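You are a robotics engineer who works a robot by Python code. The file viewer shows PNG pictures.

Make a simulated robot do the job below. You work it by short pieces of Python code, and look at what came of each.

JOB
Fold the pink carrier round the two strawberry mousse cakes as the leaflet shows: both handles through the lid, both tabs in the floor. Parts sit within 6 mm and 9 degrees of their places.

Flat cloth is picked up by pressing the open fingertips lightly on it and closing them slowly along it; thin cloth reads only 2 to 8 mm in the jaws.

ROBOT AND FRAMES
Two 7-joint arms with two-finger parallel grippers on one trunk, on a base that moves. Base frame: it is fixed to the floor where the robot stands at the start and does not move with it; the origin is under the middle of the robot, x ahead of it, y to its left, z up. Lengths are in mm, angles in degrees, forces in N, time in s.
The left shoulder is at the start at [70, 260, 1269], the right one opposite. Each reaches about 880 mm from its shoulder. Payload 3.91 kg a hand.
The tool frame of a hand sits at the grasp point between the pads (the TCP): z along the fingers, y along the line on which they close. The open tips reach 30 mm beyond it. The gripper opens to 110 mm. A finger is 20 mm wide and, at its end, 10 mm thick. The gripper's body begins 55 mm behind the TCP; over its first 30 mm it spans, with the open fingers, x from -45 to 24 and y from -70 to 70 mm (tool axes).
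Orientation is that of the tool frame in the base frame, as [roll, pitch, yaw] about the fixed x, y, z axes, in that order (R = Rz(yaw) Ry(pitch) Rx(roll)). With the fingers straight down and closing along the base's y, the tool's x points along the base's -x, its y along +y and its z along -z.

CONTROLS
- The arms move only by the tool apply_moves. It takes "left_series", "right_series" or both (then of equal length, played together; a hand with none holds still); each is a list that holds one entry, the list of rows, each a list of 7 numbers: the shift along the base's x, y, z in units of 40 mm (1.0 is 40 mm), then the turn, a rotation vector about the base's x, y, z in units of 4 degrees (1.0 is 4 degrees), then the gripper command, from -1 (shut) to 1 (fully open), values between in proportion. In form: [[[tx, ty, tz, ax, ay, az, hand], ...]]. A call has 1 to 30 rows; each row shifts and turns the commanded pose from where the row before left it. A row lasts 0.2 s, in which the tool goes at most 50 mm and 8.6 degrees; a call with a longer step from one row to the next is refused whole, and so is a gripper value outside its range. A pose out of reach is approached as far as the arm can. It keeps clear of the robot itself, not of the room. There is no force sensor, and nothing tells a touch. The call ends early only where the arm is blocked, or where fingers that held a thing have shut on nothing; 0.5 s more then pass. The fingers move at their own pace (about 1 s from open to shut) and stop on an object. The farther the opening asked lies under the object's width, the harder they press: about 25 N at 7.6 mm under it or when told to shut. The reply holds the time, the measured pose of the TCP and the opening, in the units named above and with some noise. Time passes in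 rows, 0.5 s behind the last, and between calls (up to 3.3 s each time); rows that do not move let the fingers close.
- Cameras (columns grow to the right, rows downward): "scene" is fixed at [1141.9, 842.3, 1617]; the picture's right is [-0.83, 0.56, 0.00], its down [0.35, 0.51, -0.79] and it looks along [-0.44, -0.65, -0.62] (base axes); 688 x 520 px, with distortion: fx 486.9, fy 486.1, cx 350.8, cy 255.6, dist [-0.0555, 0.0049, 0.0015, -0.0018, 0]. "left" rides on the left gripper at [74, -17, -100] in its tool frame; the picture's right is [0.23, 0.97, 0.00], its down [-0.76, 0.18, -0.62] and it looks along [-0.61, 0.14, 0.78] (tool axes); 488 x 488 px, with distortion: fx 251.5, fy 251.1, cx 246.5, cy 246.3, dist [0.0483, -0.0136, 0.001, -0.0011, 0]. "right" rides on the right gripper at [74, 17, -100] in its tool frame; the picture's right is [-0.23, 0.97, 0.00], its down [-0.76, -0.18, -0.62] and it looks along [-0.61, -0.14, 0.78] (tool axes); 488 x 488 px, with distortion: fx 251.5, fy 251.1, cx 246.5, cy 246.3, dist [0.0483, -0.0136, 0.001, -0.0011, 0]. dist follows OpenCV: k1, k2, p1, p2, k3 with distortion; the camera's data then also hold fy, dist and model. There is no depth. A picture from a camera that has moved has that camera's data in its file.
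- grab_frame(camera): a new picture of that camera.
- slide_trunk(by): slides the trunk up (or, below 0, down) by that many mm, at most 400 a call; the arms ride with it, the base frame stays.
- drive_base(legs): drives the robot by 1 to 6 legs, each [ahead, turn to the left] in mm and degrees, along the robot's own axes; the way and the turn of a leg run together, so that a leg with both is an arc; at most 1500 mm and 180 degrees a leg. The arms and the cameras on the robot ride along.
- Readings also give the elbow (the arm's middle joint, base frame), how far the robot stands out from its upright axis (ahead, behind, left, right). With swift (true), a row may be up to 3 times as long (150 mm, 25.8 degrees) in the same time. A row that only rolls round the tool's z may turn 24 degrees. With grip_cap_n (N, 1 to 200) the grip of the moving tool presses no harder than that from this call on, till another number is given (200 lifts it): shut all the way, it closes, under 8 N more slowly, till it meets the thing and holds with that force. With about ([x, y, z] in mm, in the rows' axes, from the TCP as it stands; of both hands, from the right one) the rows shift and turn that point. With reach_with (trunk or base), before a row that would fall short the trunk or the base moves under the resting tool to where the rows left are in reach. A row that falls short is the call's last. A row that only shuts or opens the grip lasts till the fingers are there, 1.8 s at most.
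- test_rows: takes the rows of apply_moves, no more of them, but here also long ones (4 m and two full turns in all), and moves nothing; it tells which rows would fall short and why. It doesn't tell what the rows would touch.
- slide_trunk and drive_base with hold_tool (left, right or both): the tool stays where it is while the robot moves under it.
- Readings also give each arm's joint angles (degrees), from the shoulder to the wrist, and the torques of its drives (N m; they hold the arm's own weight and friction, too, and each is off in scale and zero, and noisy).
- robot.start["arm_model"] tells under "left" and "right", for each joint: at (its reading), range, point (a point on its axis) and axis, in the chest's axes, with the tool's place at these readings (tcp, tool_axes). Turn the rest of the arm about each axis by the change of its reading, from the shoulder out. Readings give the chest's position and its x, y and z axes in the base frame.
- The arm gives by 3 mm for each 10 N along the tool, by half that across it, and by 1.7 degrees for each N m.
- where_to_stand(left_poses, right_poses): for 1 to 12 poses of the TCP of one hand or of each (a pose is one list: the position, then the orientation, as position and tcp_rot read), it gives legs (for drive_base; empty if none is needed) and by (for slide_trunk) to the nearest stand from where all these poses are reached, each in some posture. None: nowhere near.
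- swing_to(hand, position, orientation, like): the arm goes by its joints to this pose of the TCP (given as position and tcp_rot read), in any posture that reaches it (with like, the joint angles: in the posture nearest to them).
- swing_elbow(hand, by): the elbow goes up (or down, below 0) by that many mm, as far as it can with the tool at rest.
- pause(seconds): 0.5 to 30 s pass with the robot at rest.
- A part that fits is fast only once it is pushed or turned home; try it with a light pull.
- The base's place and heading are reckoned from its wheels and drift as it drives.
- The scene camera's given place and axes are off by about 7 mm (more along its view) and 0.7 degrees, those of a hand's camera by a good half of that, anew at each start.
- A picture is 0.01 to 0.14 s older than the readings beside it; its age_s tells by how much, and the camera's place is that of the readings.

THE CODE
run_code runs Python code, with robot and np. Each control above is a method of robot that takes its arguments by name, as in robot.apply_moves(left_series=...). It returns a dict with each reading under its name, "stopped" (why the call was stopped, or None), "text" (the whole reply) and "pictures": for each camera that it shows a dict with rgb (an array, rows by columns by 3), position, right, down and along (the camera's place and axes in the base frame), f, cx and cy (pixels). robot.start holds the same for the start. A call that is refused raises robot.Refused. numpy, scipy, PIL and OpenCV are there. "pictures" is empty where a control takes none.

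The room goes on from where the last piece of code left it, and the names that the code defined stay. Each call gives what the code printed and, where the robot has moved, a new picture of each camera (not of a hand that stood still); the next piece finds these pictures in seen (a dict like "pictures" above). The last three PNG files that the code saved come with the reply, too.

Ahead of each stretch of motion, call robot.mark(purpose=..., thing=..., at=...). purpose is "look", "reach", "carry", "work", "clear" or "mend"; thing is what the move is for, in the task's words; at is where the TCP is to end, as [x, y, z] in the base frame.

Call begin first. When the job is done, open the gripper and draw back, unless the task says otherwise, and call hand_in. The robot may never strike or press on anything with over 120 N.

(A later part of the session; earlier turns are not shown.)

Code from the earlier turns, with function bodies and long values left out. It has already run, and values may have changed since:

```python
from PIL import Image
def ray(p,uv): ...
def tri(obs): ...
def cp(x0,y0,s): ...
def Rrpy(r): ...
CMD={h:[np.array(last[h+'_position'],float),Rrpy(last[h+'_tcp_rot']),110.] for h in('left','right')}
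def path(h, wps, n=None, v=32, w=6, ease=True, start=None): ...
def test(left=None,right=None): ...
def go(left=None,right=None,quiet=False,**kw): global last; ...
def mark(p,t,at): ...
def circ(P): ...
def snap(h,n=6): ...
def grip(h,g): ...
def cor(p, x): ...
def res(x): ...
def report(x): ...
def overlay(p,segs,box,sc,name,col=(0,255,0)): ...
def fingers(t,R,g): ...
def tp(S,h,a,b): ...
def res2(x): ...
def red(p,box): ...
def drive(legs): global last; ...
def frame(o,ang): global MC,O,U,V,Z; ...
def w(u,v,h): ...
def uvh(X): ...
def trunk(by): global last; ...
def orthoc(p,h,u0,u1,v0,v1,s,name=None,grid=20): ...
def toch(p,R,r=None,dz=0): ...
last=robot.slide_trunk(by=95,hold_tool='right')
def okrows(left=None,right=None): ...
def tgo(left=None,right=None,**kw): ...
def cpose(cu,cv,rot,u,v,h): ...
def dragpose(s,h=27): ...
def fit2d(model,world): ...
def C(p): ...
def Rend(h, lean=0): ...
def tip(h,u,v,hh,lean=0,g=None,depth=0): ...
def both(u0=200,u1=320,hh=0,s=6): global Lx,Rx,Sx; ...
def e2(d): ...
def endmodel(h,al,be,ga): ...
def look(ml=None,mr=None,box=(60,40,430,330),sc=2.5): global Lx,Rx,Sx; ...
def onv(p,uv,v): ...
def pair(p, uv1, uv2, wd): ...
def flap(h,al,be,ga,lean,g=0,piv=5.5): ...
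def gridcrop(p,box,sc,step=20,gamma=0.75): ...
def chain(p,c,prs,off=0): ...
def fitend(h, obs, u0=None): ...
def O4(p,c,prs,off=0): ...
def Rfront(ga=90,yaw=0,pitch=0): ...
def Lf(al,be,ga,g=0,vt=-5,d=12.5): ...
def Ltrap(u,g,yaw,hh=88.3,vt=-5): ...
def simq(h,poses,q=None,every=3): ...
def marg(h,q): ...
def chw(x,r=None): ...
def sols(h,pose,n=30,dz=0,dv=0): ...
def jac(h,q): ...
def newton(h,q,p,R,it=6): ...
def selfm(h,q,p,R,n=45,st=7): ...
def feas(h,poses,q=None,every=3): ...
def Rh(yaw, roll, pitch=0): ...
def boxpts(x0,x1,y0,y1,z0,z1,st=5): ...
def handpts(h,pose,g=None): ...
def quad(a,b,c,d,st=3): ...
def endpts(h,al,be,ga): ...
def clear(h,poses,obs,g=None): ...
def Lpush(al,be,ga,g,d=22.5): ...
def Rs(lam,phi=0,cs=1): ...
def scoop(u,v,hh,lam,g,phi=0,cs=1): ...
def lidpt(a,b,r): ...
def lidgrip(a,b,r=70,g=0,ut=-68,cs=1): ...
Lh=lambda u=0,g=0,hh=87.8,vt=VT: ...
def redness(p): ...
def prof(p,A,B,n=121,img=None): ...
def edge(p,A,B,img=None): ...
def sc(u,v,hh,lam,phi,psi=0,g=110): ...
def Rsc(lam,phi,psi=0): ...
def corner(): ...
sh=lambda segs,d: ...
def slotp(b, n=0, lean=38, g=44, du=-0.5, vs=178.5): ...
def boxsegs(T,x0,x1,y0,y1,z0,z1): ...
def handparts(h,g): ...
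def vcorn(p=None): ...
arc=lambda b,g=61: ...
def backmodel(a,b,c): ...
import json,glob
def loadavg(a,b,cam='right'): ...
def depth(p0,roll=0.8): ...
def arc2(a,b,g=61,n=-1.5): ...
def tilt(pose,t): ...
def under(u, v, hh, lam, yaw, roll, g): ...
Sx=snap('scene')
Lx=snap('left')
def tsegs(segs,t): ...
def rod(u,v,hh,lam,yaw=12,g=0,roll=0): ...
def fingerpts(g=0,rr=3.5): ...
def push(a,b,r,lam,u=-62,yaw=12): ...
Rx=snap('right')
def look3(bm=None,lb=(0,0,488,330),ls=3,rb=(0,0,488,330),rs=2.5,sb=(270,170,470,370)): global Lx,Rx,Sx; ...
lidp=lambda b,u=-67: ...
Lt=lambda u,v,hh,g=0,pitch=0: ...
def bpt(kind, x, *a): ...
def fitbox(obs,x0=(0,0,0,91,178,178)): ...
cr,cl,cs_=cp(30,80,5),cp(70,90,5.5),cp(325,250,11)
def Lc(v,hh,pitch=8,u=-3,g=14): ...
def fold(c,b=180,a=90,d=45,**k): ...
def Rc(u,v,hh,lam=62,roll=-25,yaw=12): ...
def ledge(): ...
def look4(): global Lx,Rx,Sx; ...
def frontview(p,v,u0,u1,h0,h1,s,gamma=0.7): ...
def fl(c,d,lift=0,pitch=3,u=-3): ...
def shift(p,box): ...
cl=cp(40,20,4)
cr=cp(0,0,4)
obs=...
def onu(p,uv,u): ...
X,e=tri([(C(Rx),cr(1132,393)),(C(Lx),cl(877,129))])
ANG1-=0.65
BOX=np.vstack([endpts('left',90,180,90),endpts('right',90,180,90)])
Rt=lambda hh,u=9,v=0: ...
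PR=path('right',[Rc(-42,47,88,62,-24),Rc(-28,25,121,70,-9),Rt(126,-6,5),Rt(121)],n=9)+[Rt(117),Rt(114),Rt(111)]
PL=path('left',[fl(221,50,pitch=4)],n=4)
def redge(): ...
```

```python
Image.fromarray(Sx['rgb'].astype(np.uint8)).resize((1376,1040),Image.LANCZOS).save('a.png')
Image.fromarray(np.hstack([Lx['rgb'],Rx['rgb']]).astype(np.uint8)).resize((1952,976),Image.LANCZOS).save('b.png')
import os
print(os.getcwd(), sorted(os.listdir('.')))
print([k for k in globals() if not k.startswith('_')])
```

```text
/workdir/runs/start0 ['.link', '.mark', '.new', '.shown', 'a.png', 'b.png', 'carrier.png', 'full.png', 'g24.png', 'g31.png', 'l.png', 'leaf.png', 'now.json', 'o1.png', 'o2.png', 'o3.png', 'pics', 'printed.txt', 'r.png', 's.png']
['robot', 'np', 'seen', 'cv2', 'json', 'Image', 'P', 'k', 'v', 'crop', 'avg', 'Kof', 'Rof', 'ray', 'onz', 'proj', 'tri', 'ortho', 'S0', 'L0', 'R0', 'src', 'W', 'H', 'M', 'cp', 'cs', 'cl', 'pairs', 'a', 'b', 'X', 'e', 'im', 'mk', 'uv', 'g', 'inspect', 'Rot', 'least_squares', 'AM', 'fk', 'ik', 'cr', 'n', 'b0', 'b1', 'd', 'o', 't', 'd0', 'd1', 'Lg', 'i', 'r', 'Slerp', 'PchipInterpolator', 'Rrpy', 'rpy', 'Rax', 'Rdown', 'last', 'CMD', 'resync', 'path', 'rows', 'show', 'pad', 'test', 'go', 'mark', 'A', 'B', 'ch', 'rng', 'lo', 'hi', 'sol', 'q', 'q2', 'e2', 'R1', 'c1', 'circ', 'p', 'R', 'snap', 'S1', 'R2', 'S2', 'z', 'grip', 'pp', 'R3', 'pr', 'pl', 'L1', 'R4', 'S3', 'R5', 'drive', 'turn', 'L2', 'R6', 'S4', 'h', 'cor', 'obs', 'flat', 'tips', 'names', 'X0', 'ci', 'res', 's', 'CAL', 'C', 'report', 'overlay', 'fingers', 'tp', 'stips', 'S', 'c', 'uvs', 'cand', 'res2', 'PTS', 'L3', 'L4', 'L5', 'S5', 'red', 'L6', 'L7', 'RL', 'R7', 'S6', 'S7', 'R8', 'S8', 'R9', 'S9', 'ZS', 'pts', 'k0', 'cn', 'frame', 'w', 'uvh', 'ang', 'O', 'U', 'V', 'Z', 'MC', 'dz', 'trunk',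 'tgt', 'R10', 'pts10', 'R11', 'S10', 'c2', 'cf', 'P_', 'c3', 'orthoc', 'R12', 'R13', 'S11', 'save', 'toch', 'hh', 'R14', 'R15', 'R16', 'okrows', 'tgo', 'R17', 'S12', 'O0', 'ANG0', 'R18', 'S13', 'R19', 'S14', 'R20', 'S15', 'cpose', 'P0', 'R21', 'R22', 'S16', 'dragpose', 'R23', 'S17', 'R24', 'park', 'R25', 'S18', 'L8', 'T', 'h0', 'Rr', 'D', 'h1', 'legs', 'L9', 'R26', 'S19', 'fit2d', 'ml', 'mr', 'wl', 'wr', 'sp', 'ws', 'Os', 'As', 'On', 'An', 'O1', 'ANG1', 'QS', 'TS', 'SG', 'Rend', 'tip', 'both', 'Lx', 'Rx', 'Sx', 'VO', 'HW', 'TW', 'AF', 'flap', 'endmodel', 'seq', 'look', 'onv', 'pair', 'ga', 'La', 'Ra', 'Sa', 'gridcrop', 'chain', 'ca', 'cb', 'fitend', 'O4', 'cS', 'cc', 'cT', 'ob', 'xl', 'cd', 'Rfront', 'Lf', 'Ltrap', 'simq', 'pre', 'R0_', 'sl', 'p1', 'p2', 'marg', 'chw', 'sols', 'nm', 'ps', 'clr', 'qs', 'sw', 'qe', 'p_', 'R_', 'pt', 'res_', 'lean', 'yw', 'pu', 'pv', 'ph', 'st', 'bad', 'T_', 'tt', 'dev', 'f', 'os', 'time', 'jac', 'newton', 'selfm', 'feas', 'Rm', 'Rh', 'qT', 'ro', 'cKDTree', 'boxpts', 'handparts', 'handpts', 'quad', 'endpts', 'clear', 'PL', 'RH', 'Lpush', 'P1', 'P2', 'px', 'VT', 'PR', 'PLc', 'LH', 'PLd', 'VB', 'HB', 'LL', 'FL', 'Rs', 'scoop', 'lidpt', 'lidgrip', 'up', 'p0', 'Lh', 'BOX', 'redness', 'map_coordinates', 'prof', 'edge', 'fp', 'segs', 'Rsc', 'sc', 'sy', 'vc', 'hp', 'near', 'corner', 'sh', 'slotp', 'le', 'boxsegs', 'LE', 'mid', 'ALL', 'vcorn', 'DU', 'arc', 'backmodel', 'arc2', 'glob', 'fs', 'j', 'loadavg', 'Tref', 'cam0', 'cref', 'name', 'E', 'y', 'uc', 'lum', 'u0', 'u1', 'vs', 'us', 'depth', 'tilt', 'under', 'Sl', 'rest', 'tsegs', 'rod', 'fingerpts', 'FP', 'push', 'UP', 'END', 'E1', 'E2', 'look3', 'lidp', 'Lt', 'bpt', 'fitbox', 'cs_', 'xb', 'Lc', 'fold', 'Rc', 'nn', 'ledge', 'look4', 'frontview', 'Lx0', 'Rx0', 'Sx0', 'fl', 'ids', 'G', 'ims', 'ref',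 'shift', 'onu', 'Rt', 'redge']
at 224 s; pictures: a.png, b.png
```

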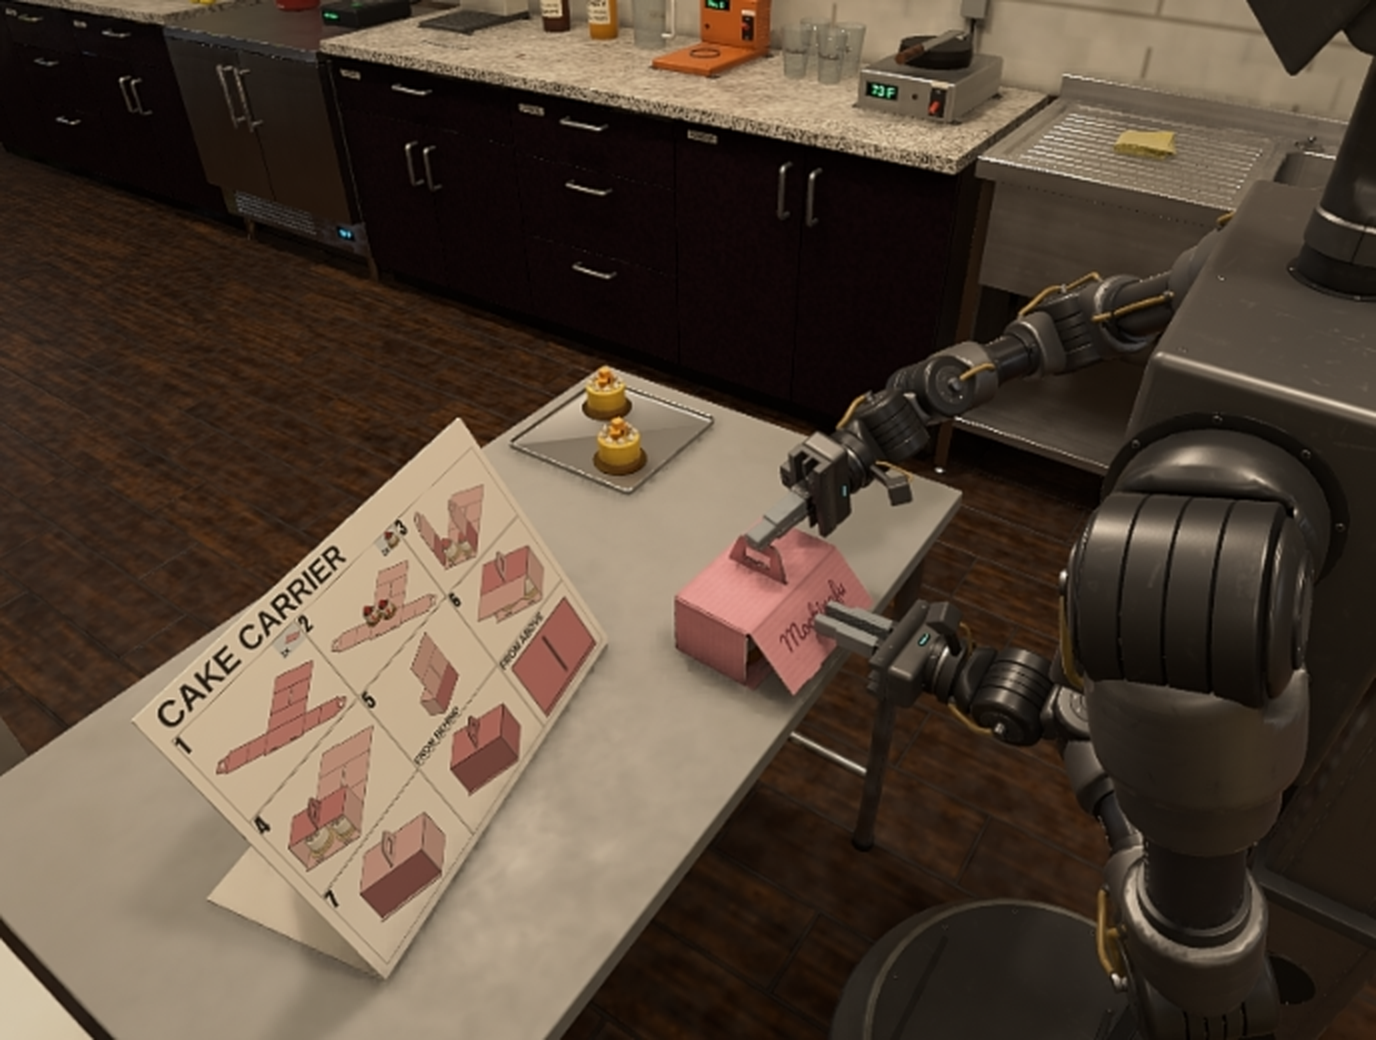

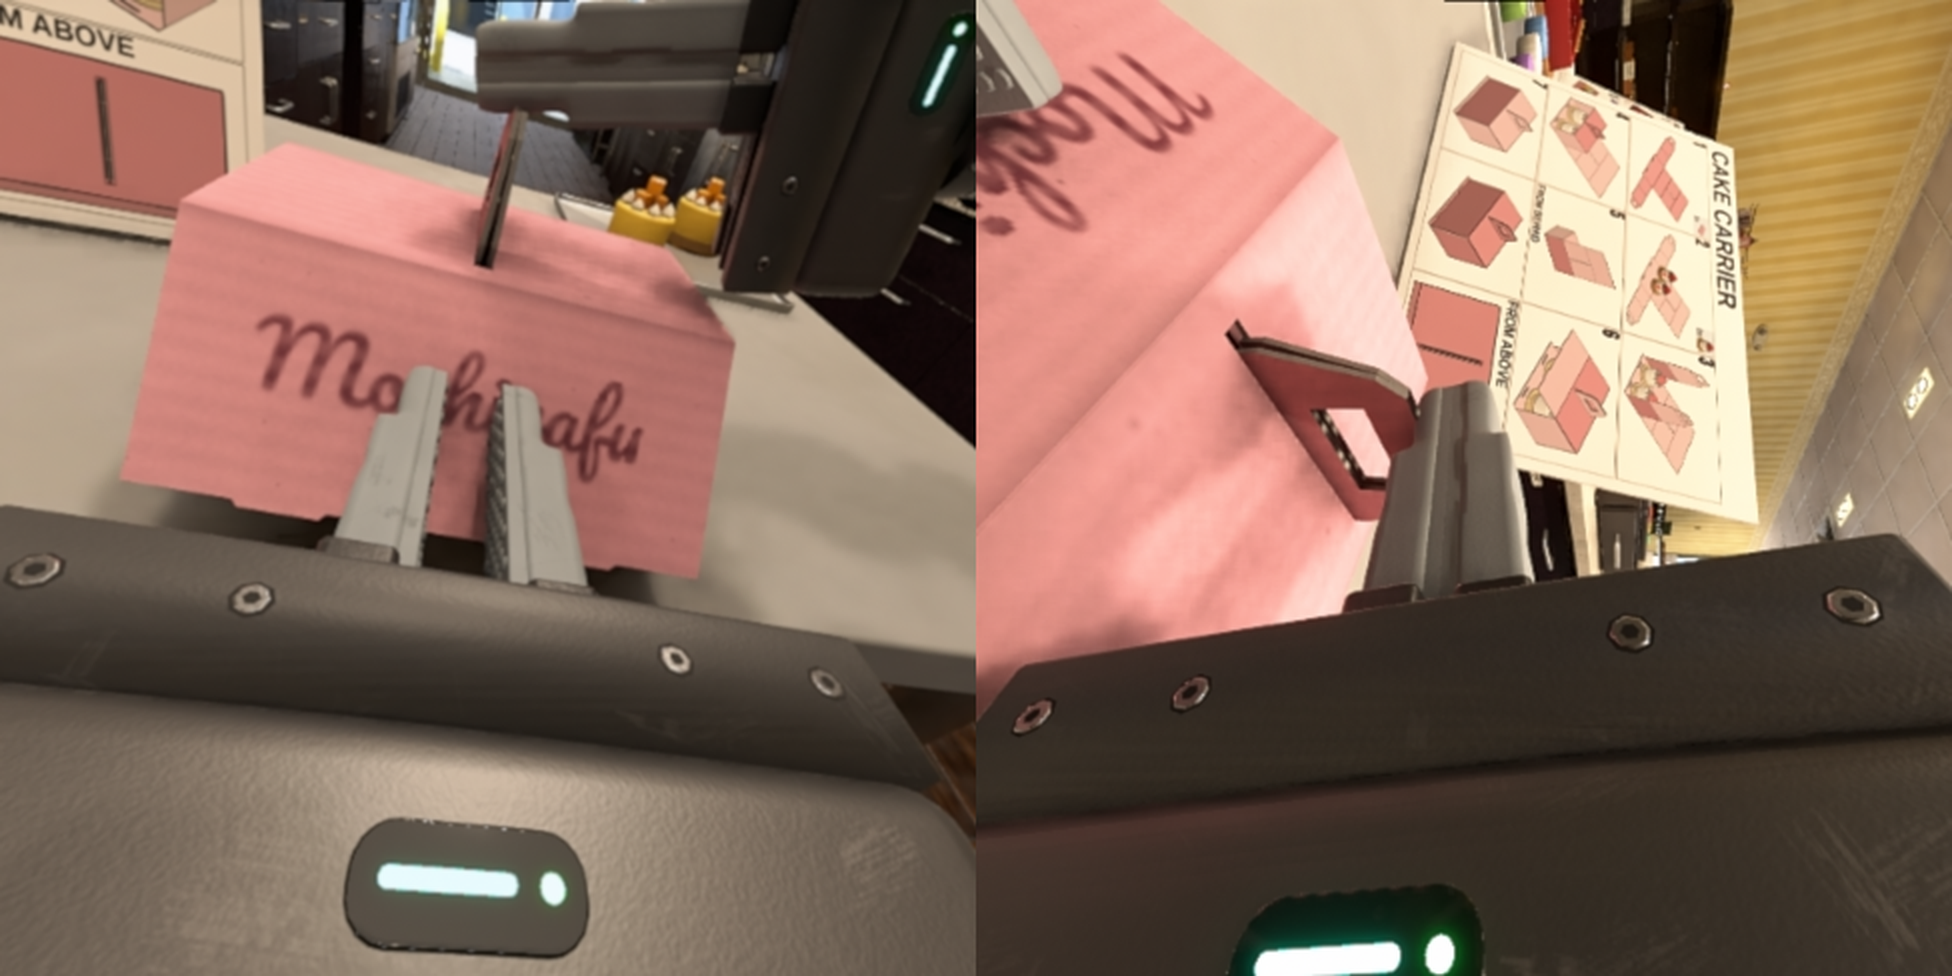

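View /workdir/runs/start0/leaf.png

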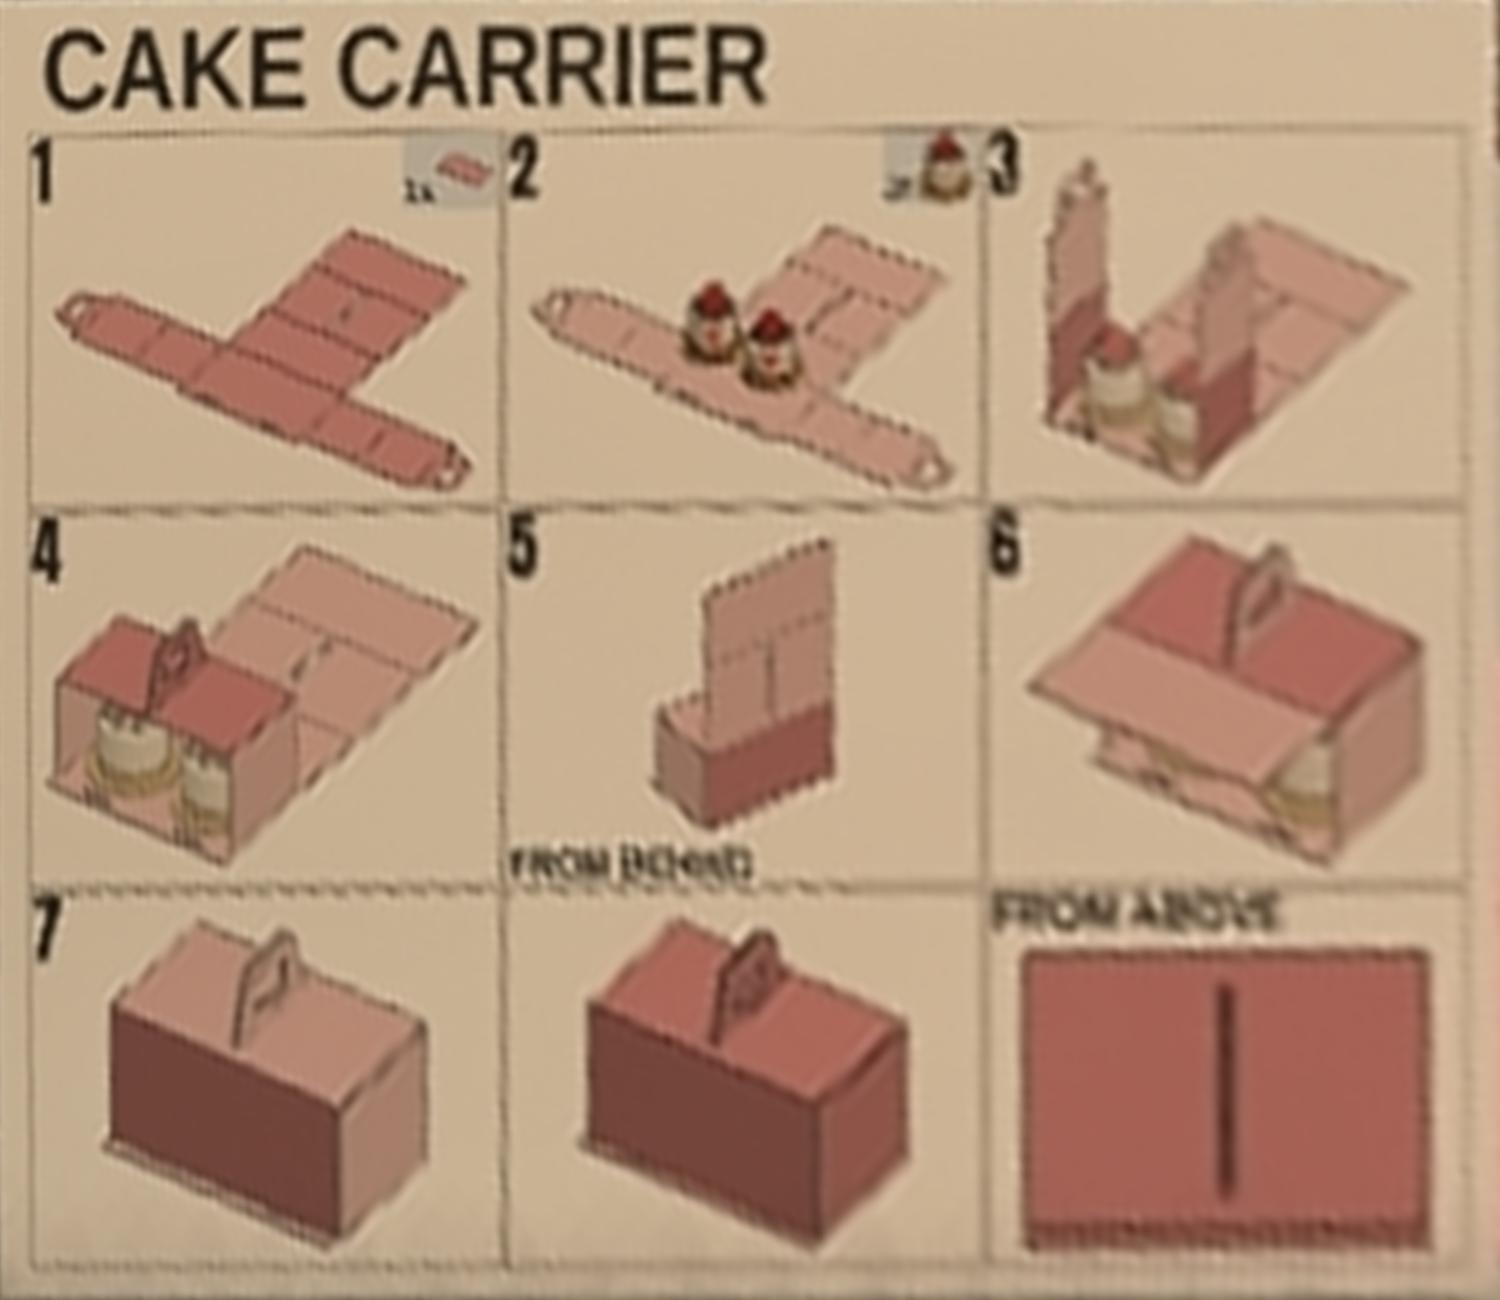

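```python
Rx=snap('right',20)
im=Image.fromarray(Rx['rgb'].astype(np.uint8))
im.crop((200,10,400,270)).rotate(100,Image.BICUBIC,expand=True).resize((1500,1250),Image.LANCZOS).save('a.png')
Image.fromarray(gridcrop(Rx,(110,145,240,275),10)).save('b.png')
Image.open('carrier.png').save('c.png')
```

```text
at 224 s; pictures: a.png, b.png, c.png
```

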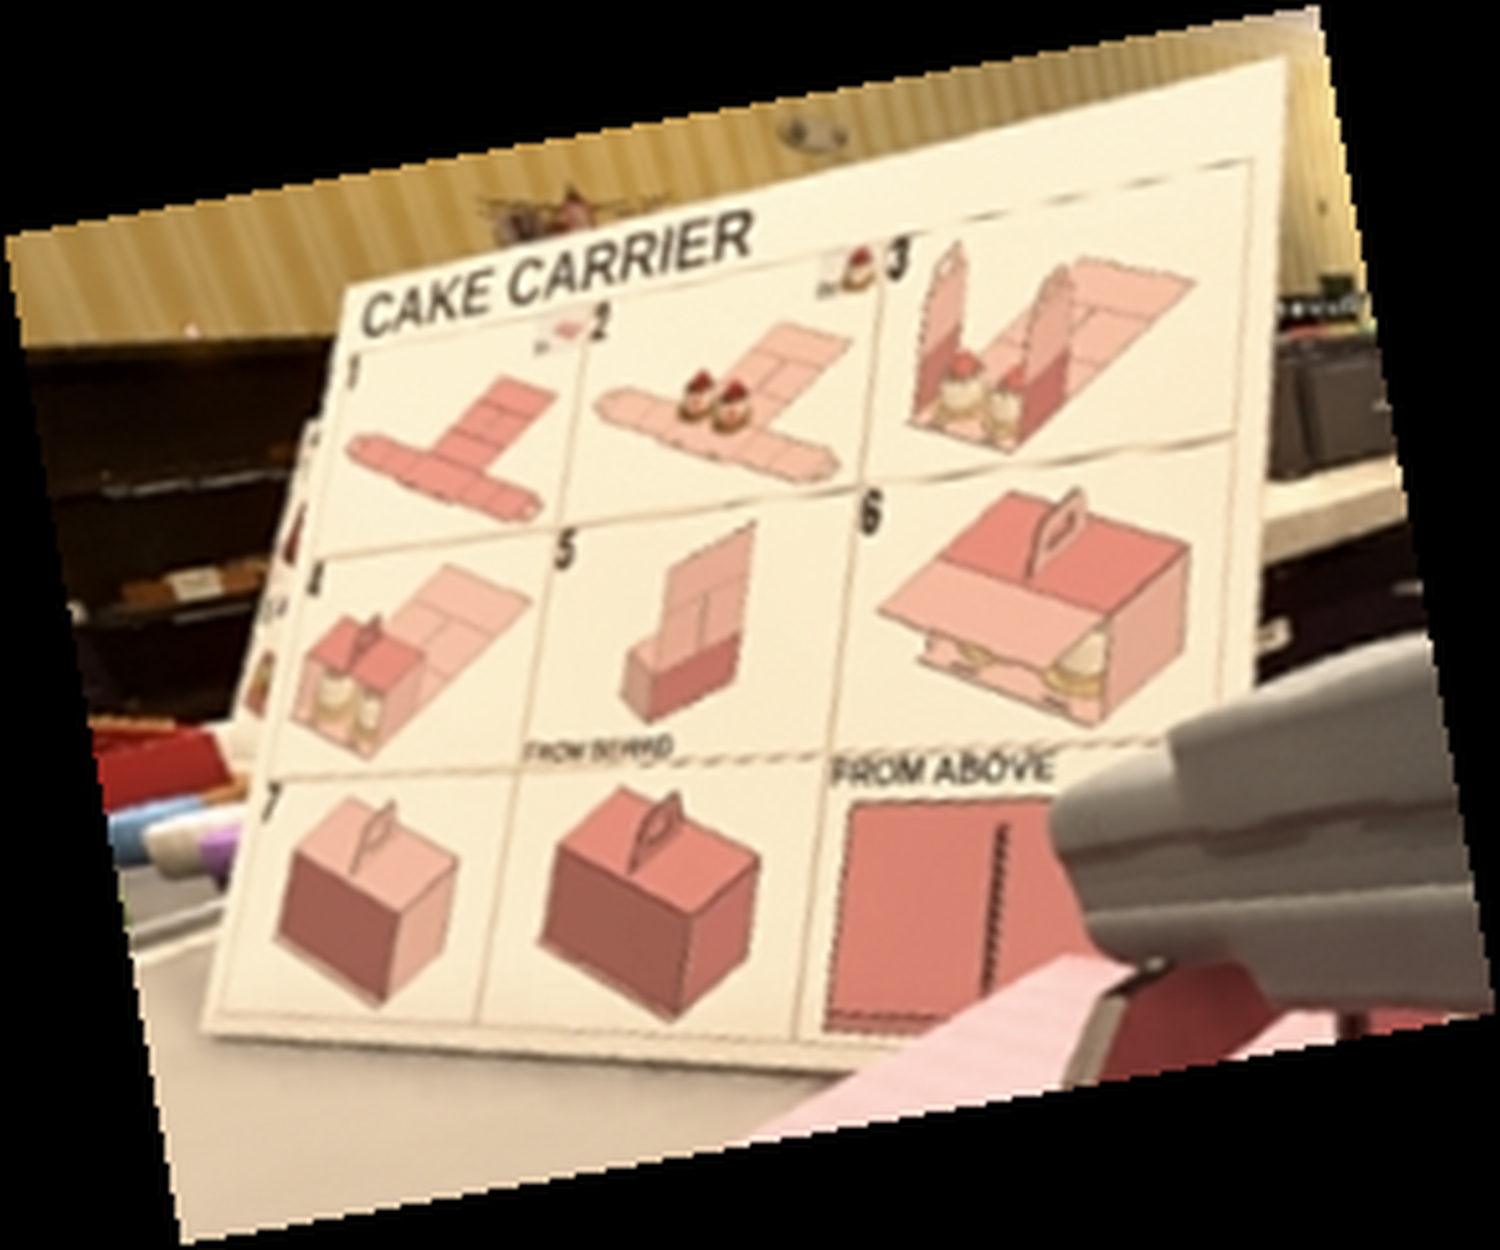

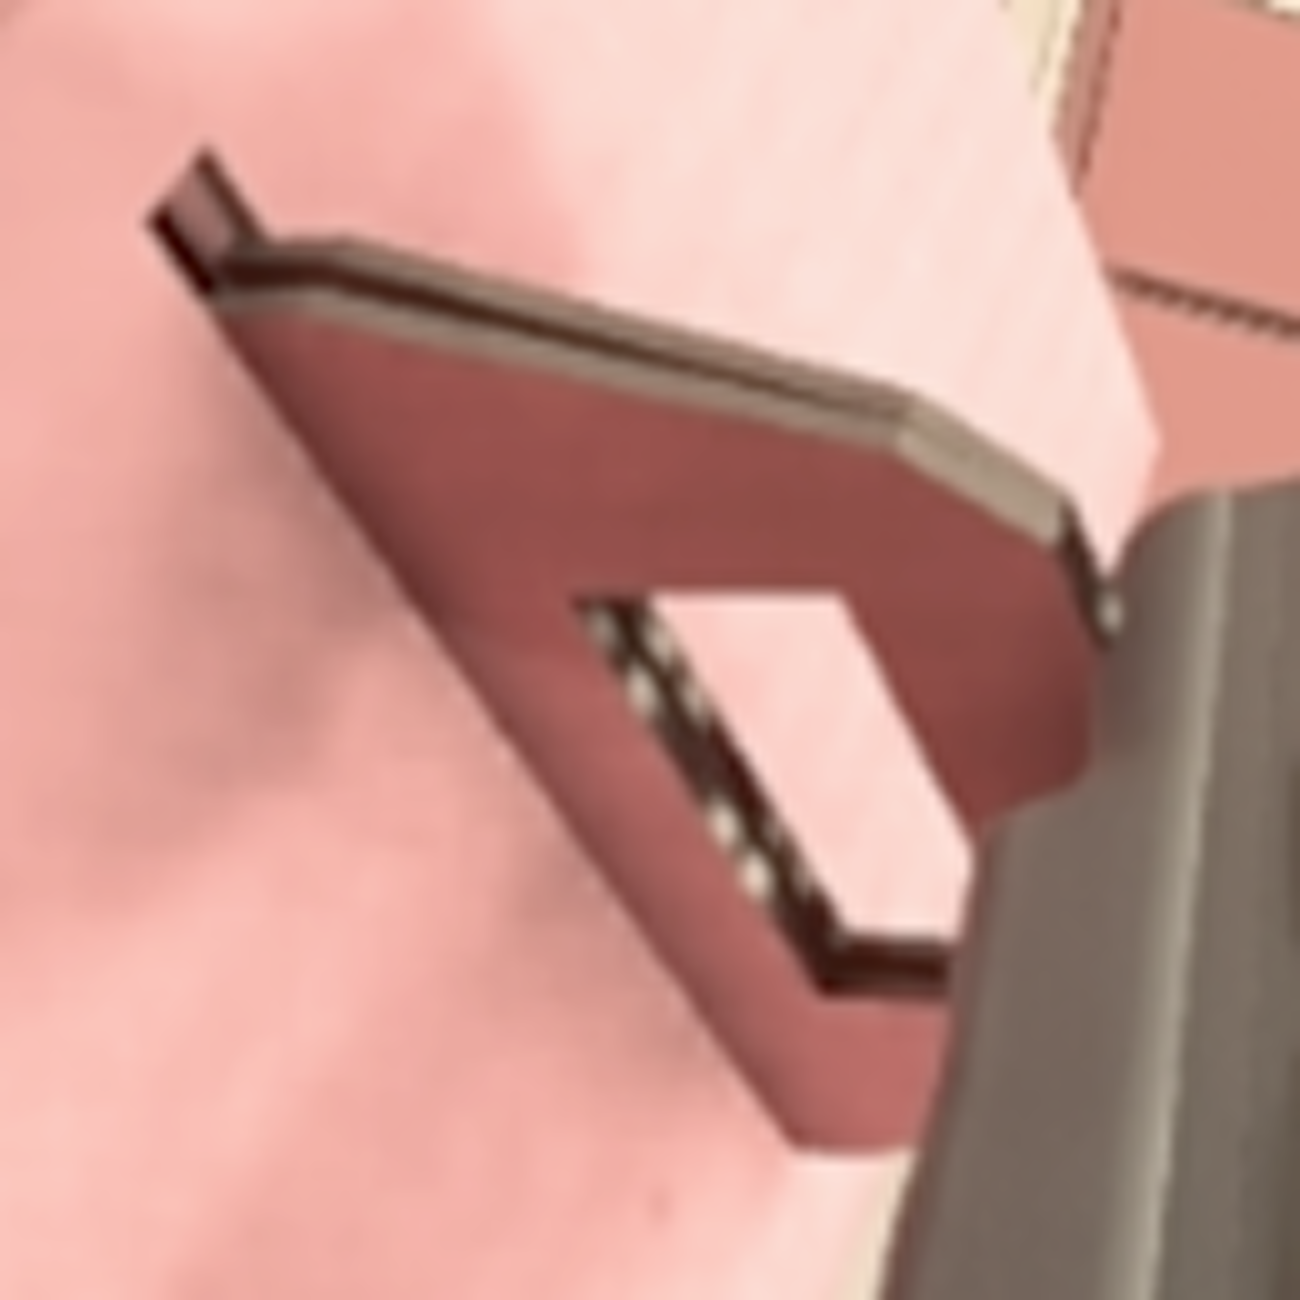

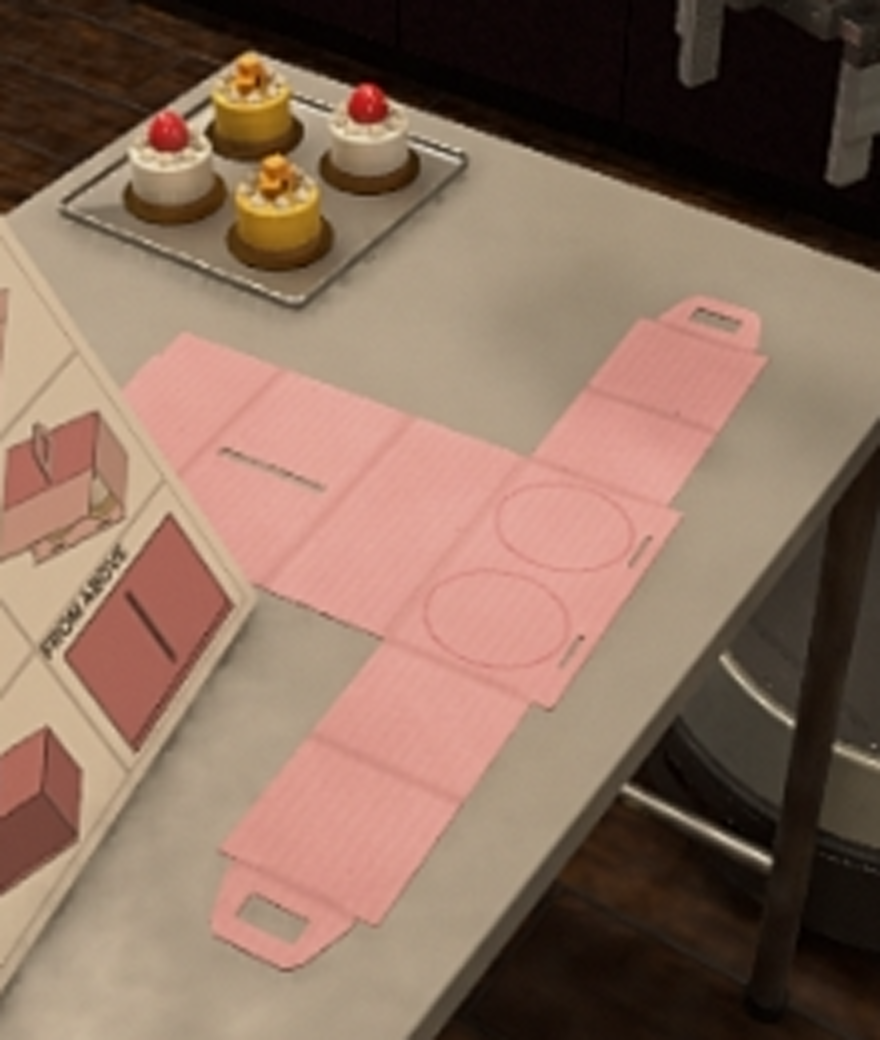

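```python
def groups(cam,nlast=160,thr=None):
    ii=sorted(int(os.path.basename(f).split('_')[0]) for f in glob.glob(f'pics/*_{cam}.png'))[-nlast:]
    G=[[ii[0]]]
    for a_,b_ in zip(ii,ii[1:]):
        if b_==a_+1:G[-1].append(b_)
        else:G.append([b_])
    return [(g[0],g[-1]) for g in G if len(g)>=5]
GL=groups('left');GR=groups('right');GS=groups('scene');print(GL);print(GR);print(GS)
ims=[loadavg(*g,'left') for g in GL[-12:]]
Image.fromarray(np.vstack([np.hstack([p['rgb'] for p in ims[i:i+4]]) for i in(0,4,8)])).save('a.png')
imr=[loadavg(*g,'right') for g in GR[-12:]]
Image.fromarray(np.vstack([np.hstack([p['rgb'] for p in imr[i:i+4]]) for i in(0,4,8)])).save('b.png')
imS=[loadavg(*g,'scene') for g in GS[-12:]]
Image.fromarray(np.vstack([np.hstack([gridcrop(p,(325,250,450,360),4) for p in imS[i:i+4]]) for i in(0,4,8)])).save('c.png')
```

```text
[(991, 997), (1012, 1018), (1091, 1097), (1115, 1121), (1147, 1153), (1168, 1174), (1189, 1195), (1210, 1216), (1233, 1239), (1254, 1260), (1279, 1289), (1308, 1318), (1337, 1347), (1366, 1376), (1395, 1405), (1424, 1434), (1451, 1460)]
[(1046, 1050), (1053, 1059), (1062, 1068), (1071, 1077), (1079, 1084), (1103, 1108), (1126, 1132), (1135, 1140), (1156, 1161), (1177, 1182), (1198, 1203), (1221, 1226), (1242, 1247), (1263, 1268), (1292, 1297), (1321, 1326), (1350, 1355), (1379, 1384), (1408, 1413), (1434, 1440), (1461, 1480)]
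[(986, 990), (1006, 1011), (1027, 1033), (1085, 1090), (1109, 1114), (1141, 1146), (1162, 1167), (1183, 1188), (1204, 1209), (1227, 1232), (1248, 1253), (1269, 1278), (1298, 1307), (1327, 1336), (1356, 1365), (1385, 1394), (1414, 1423), (1441, 1450)]
at 224 s; pictures: a.png, b.png, c.png
```

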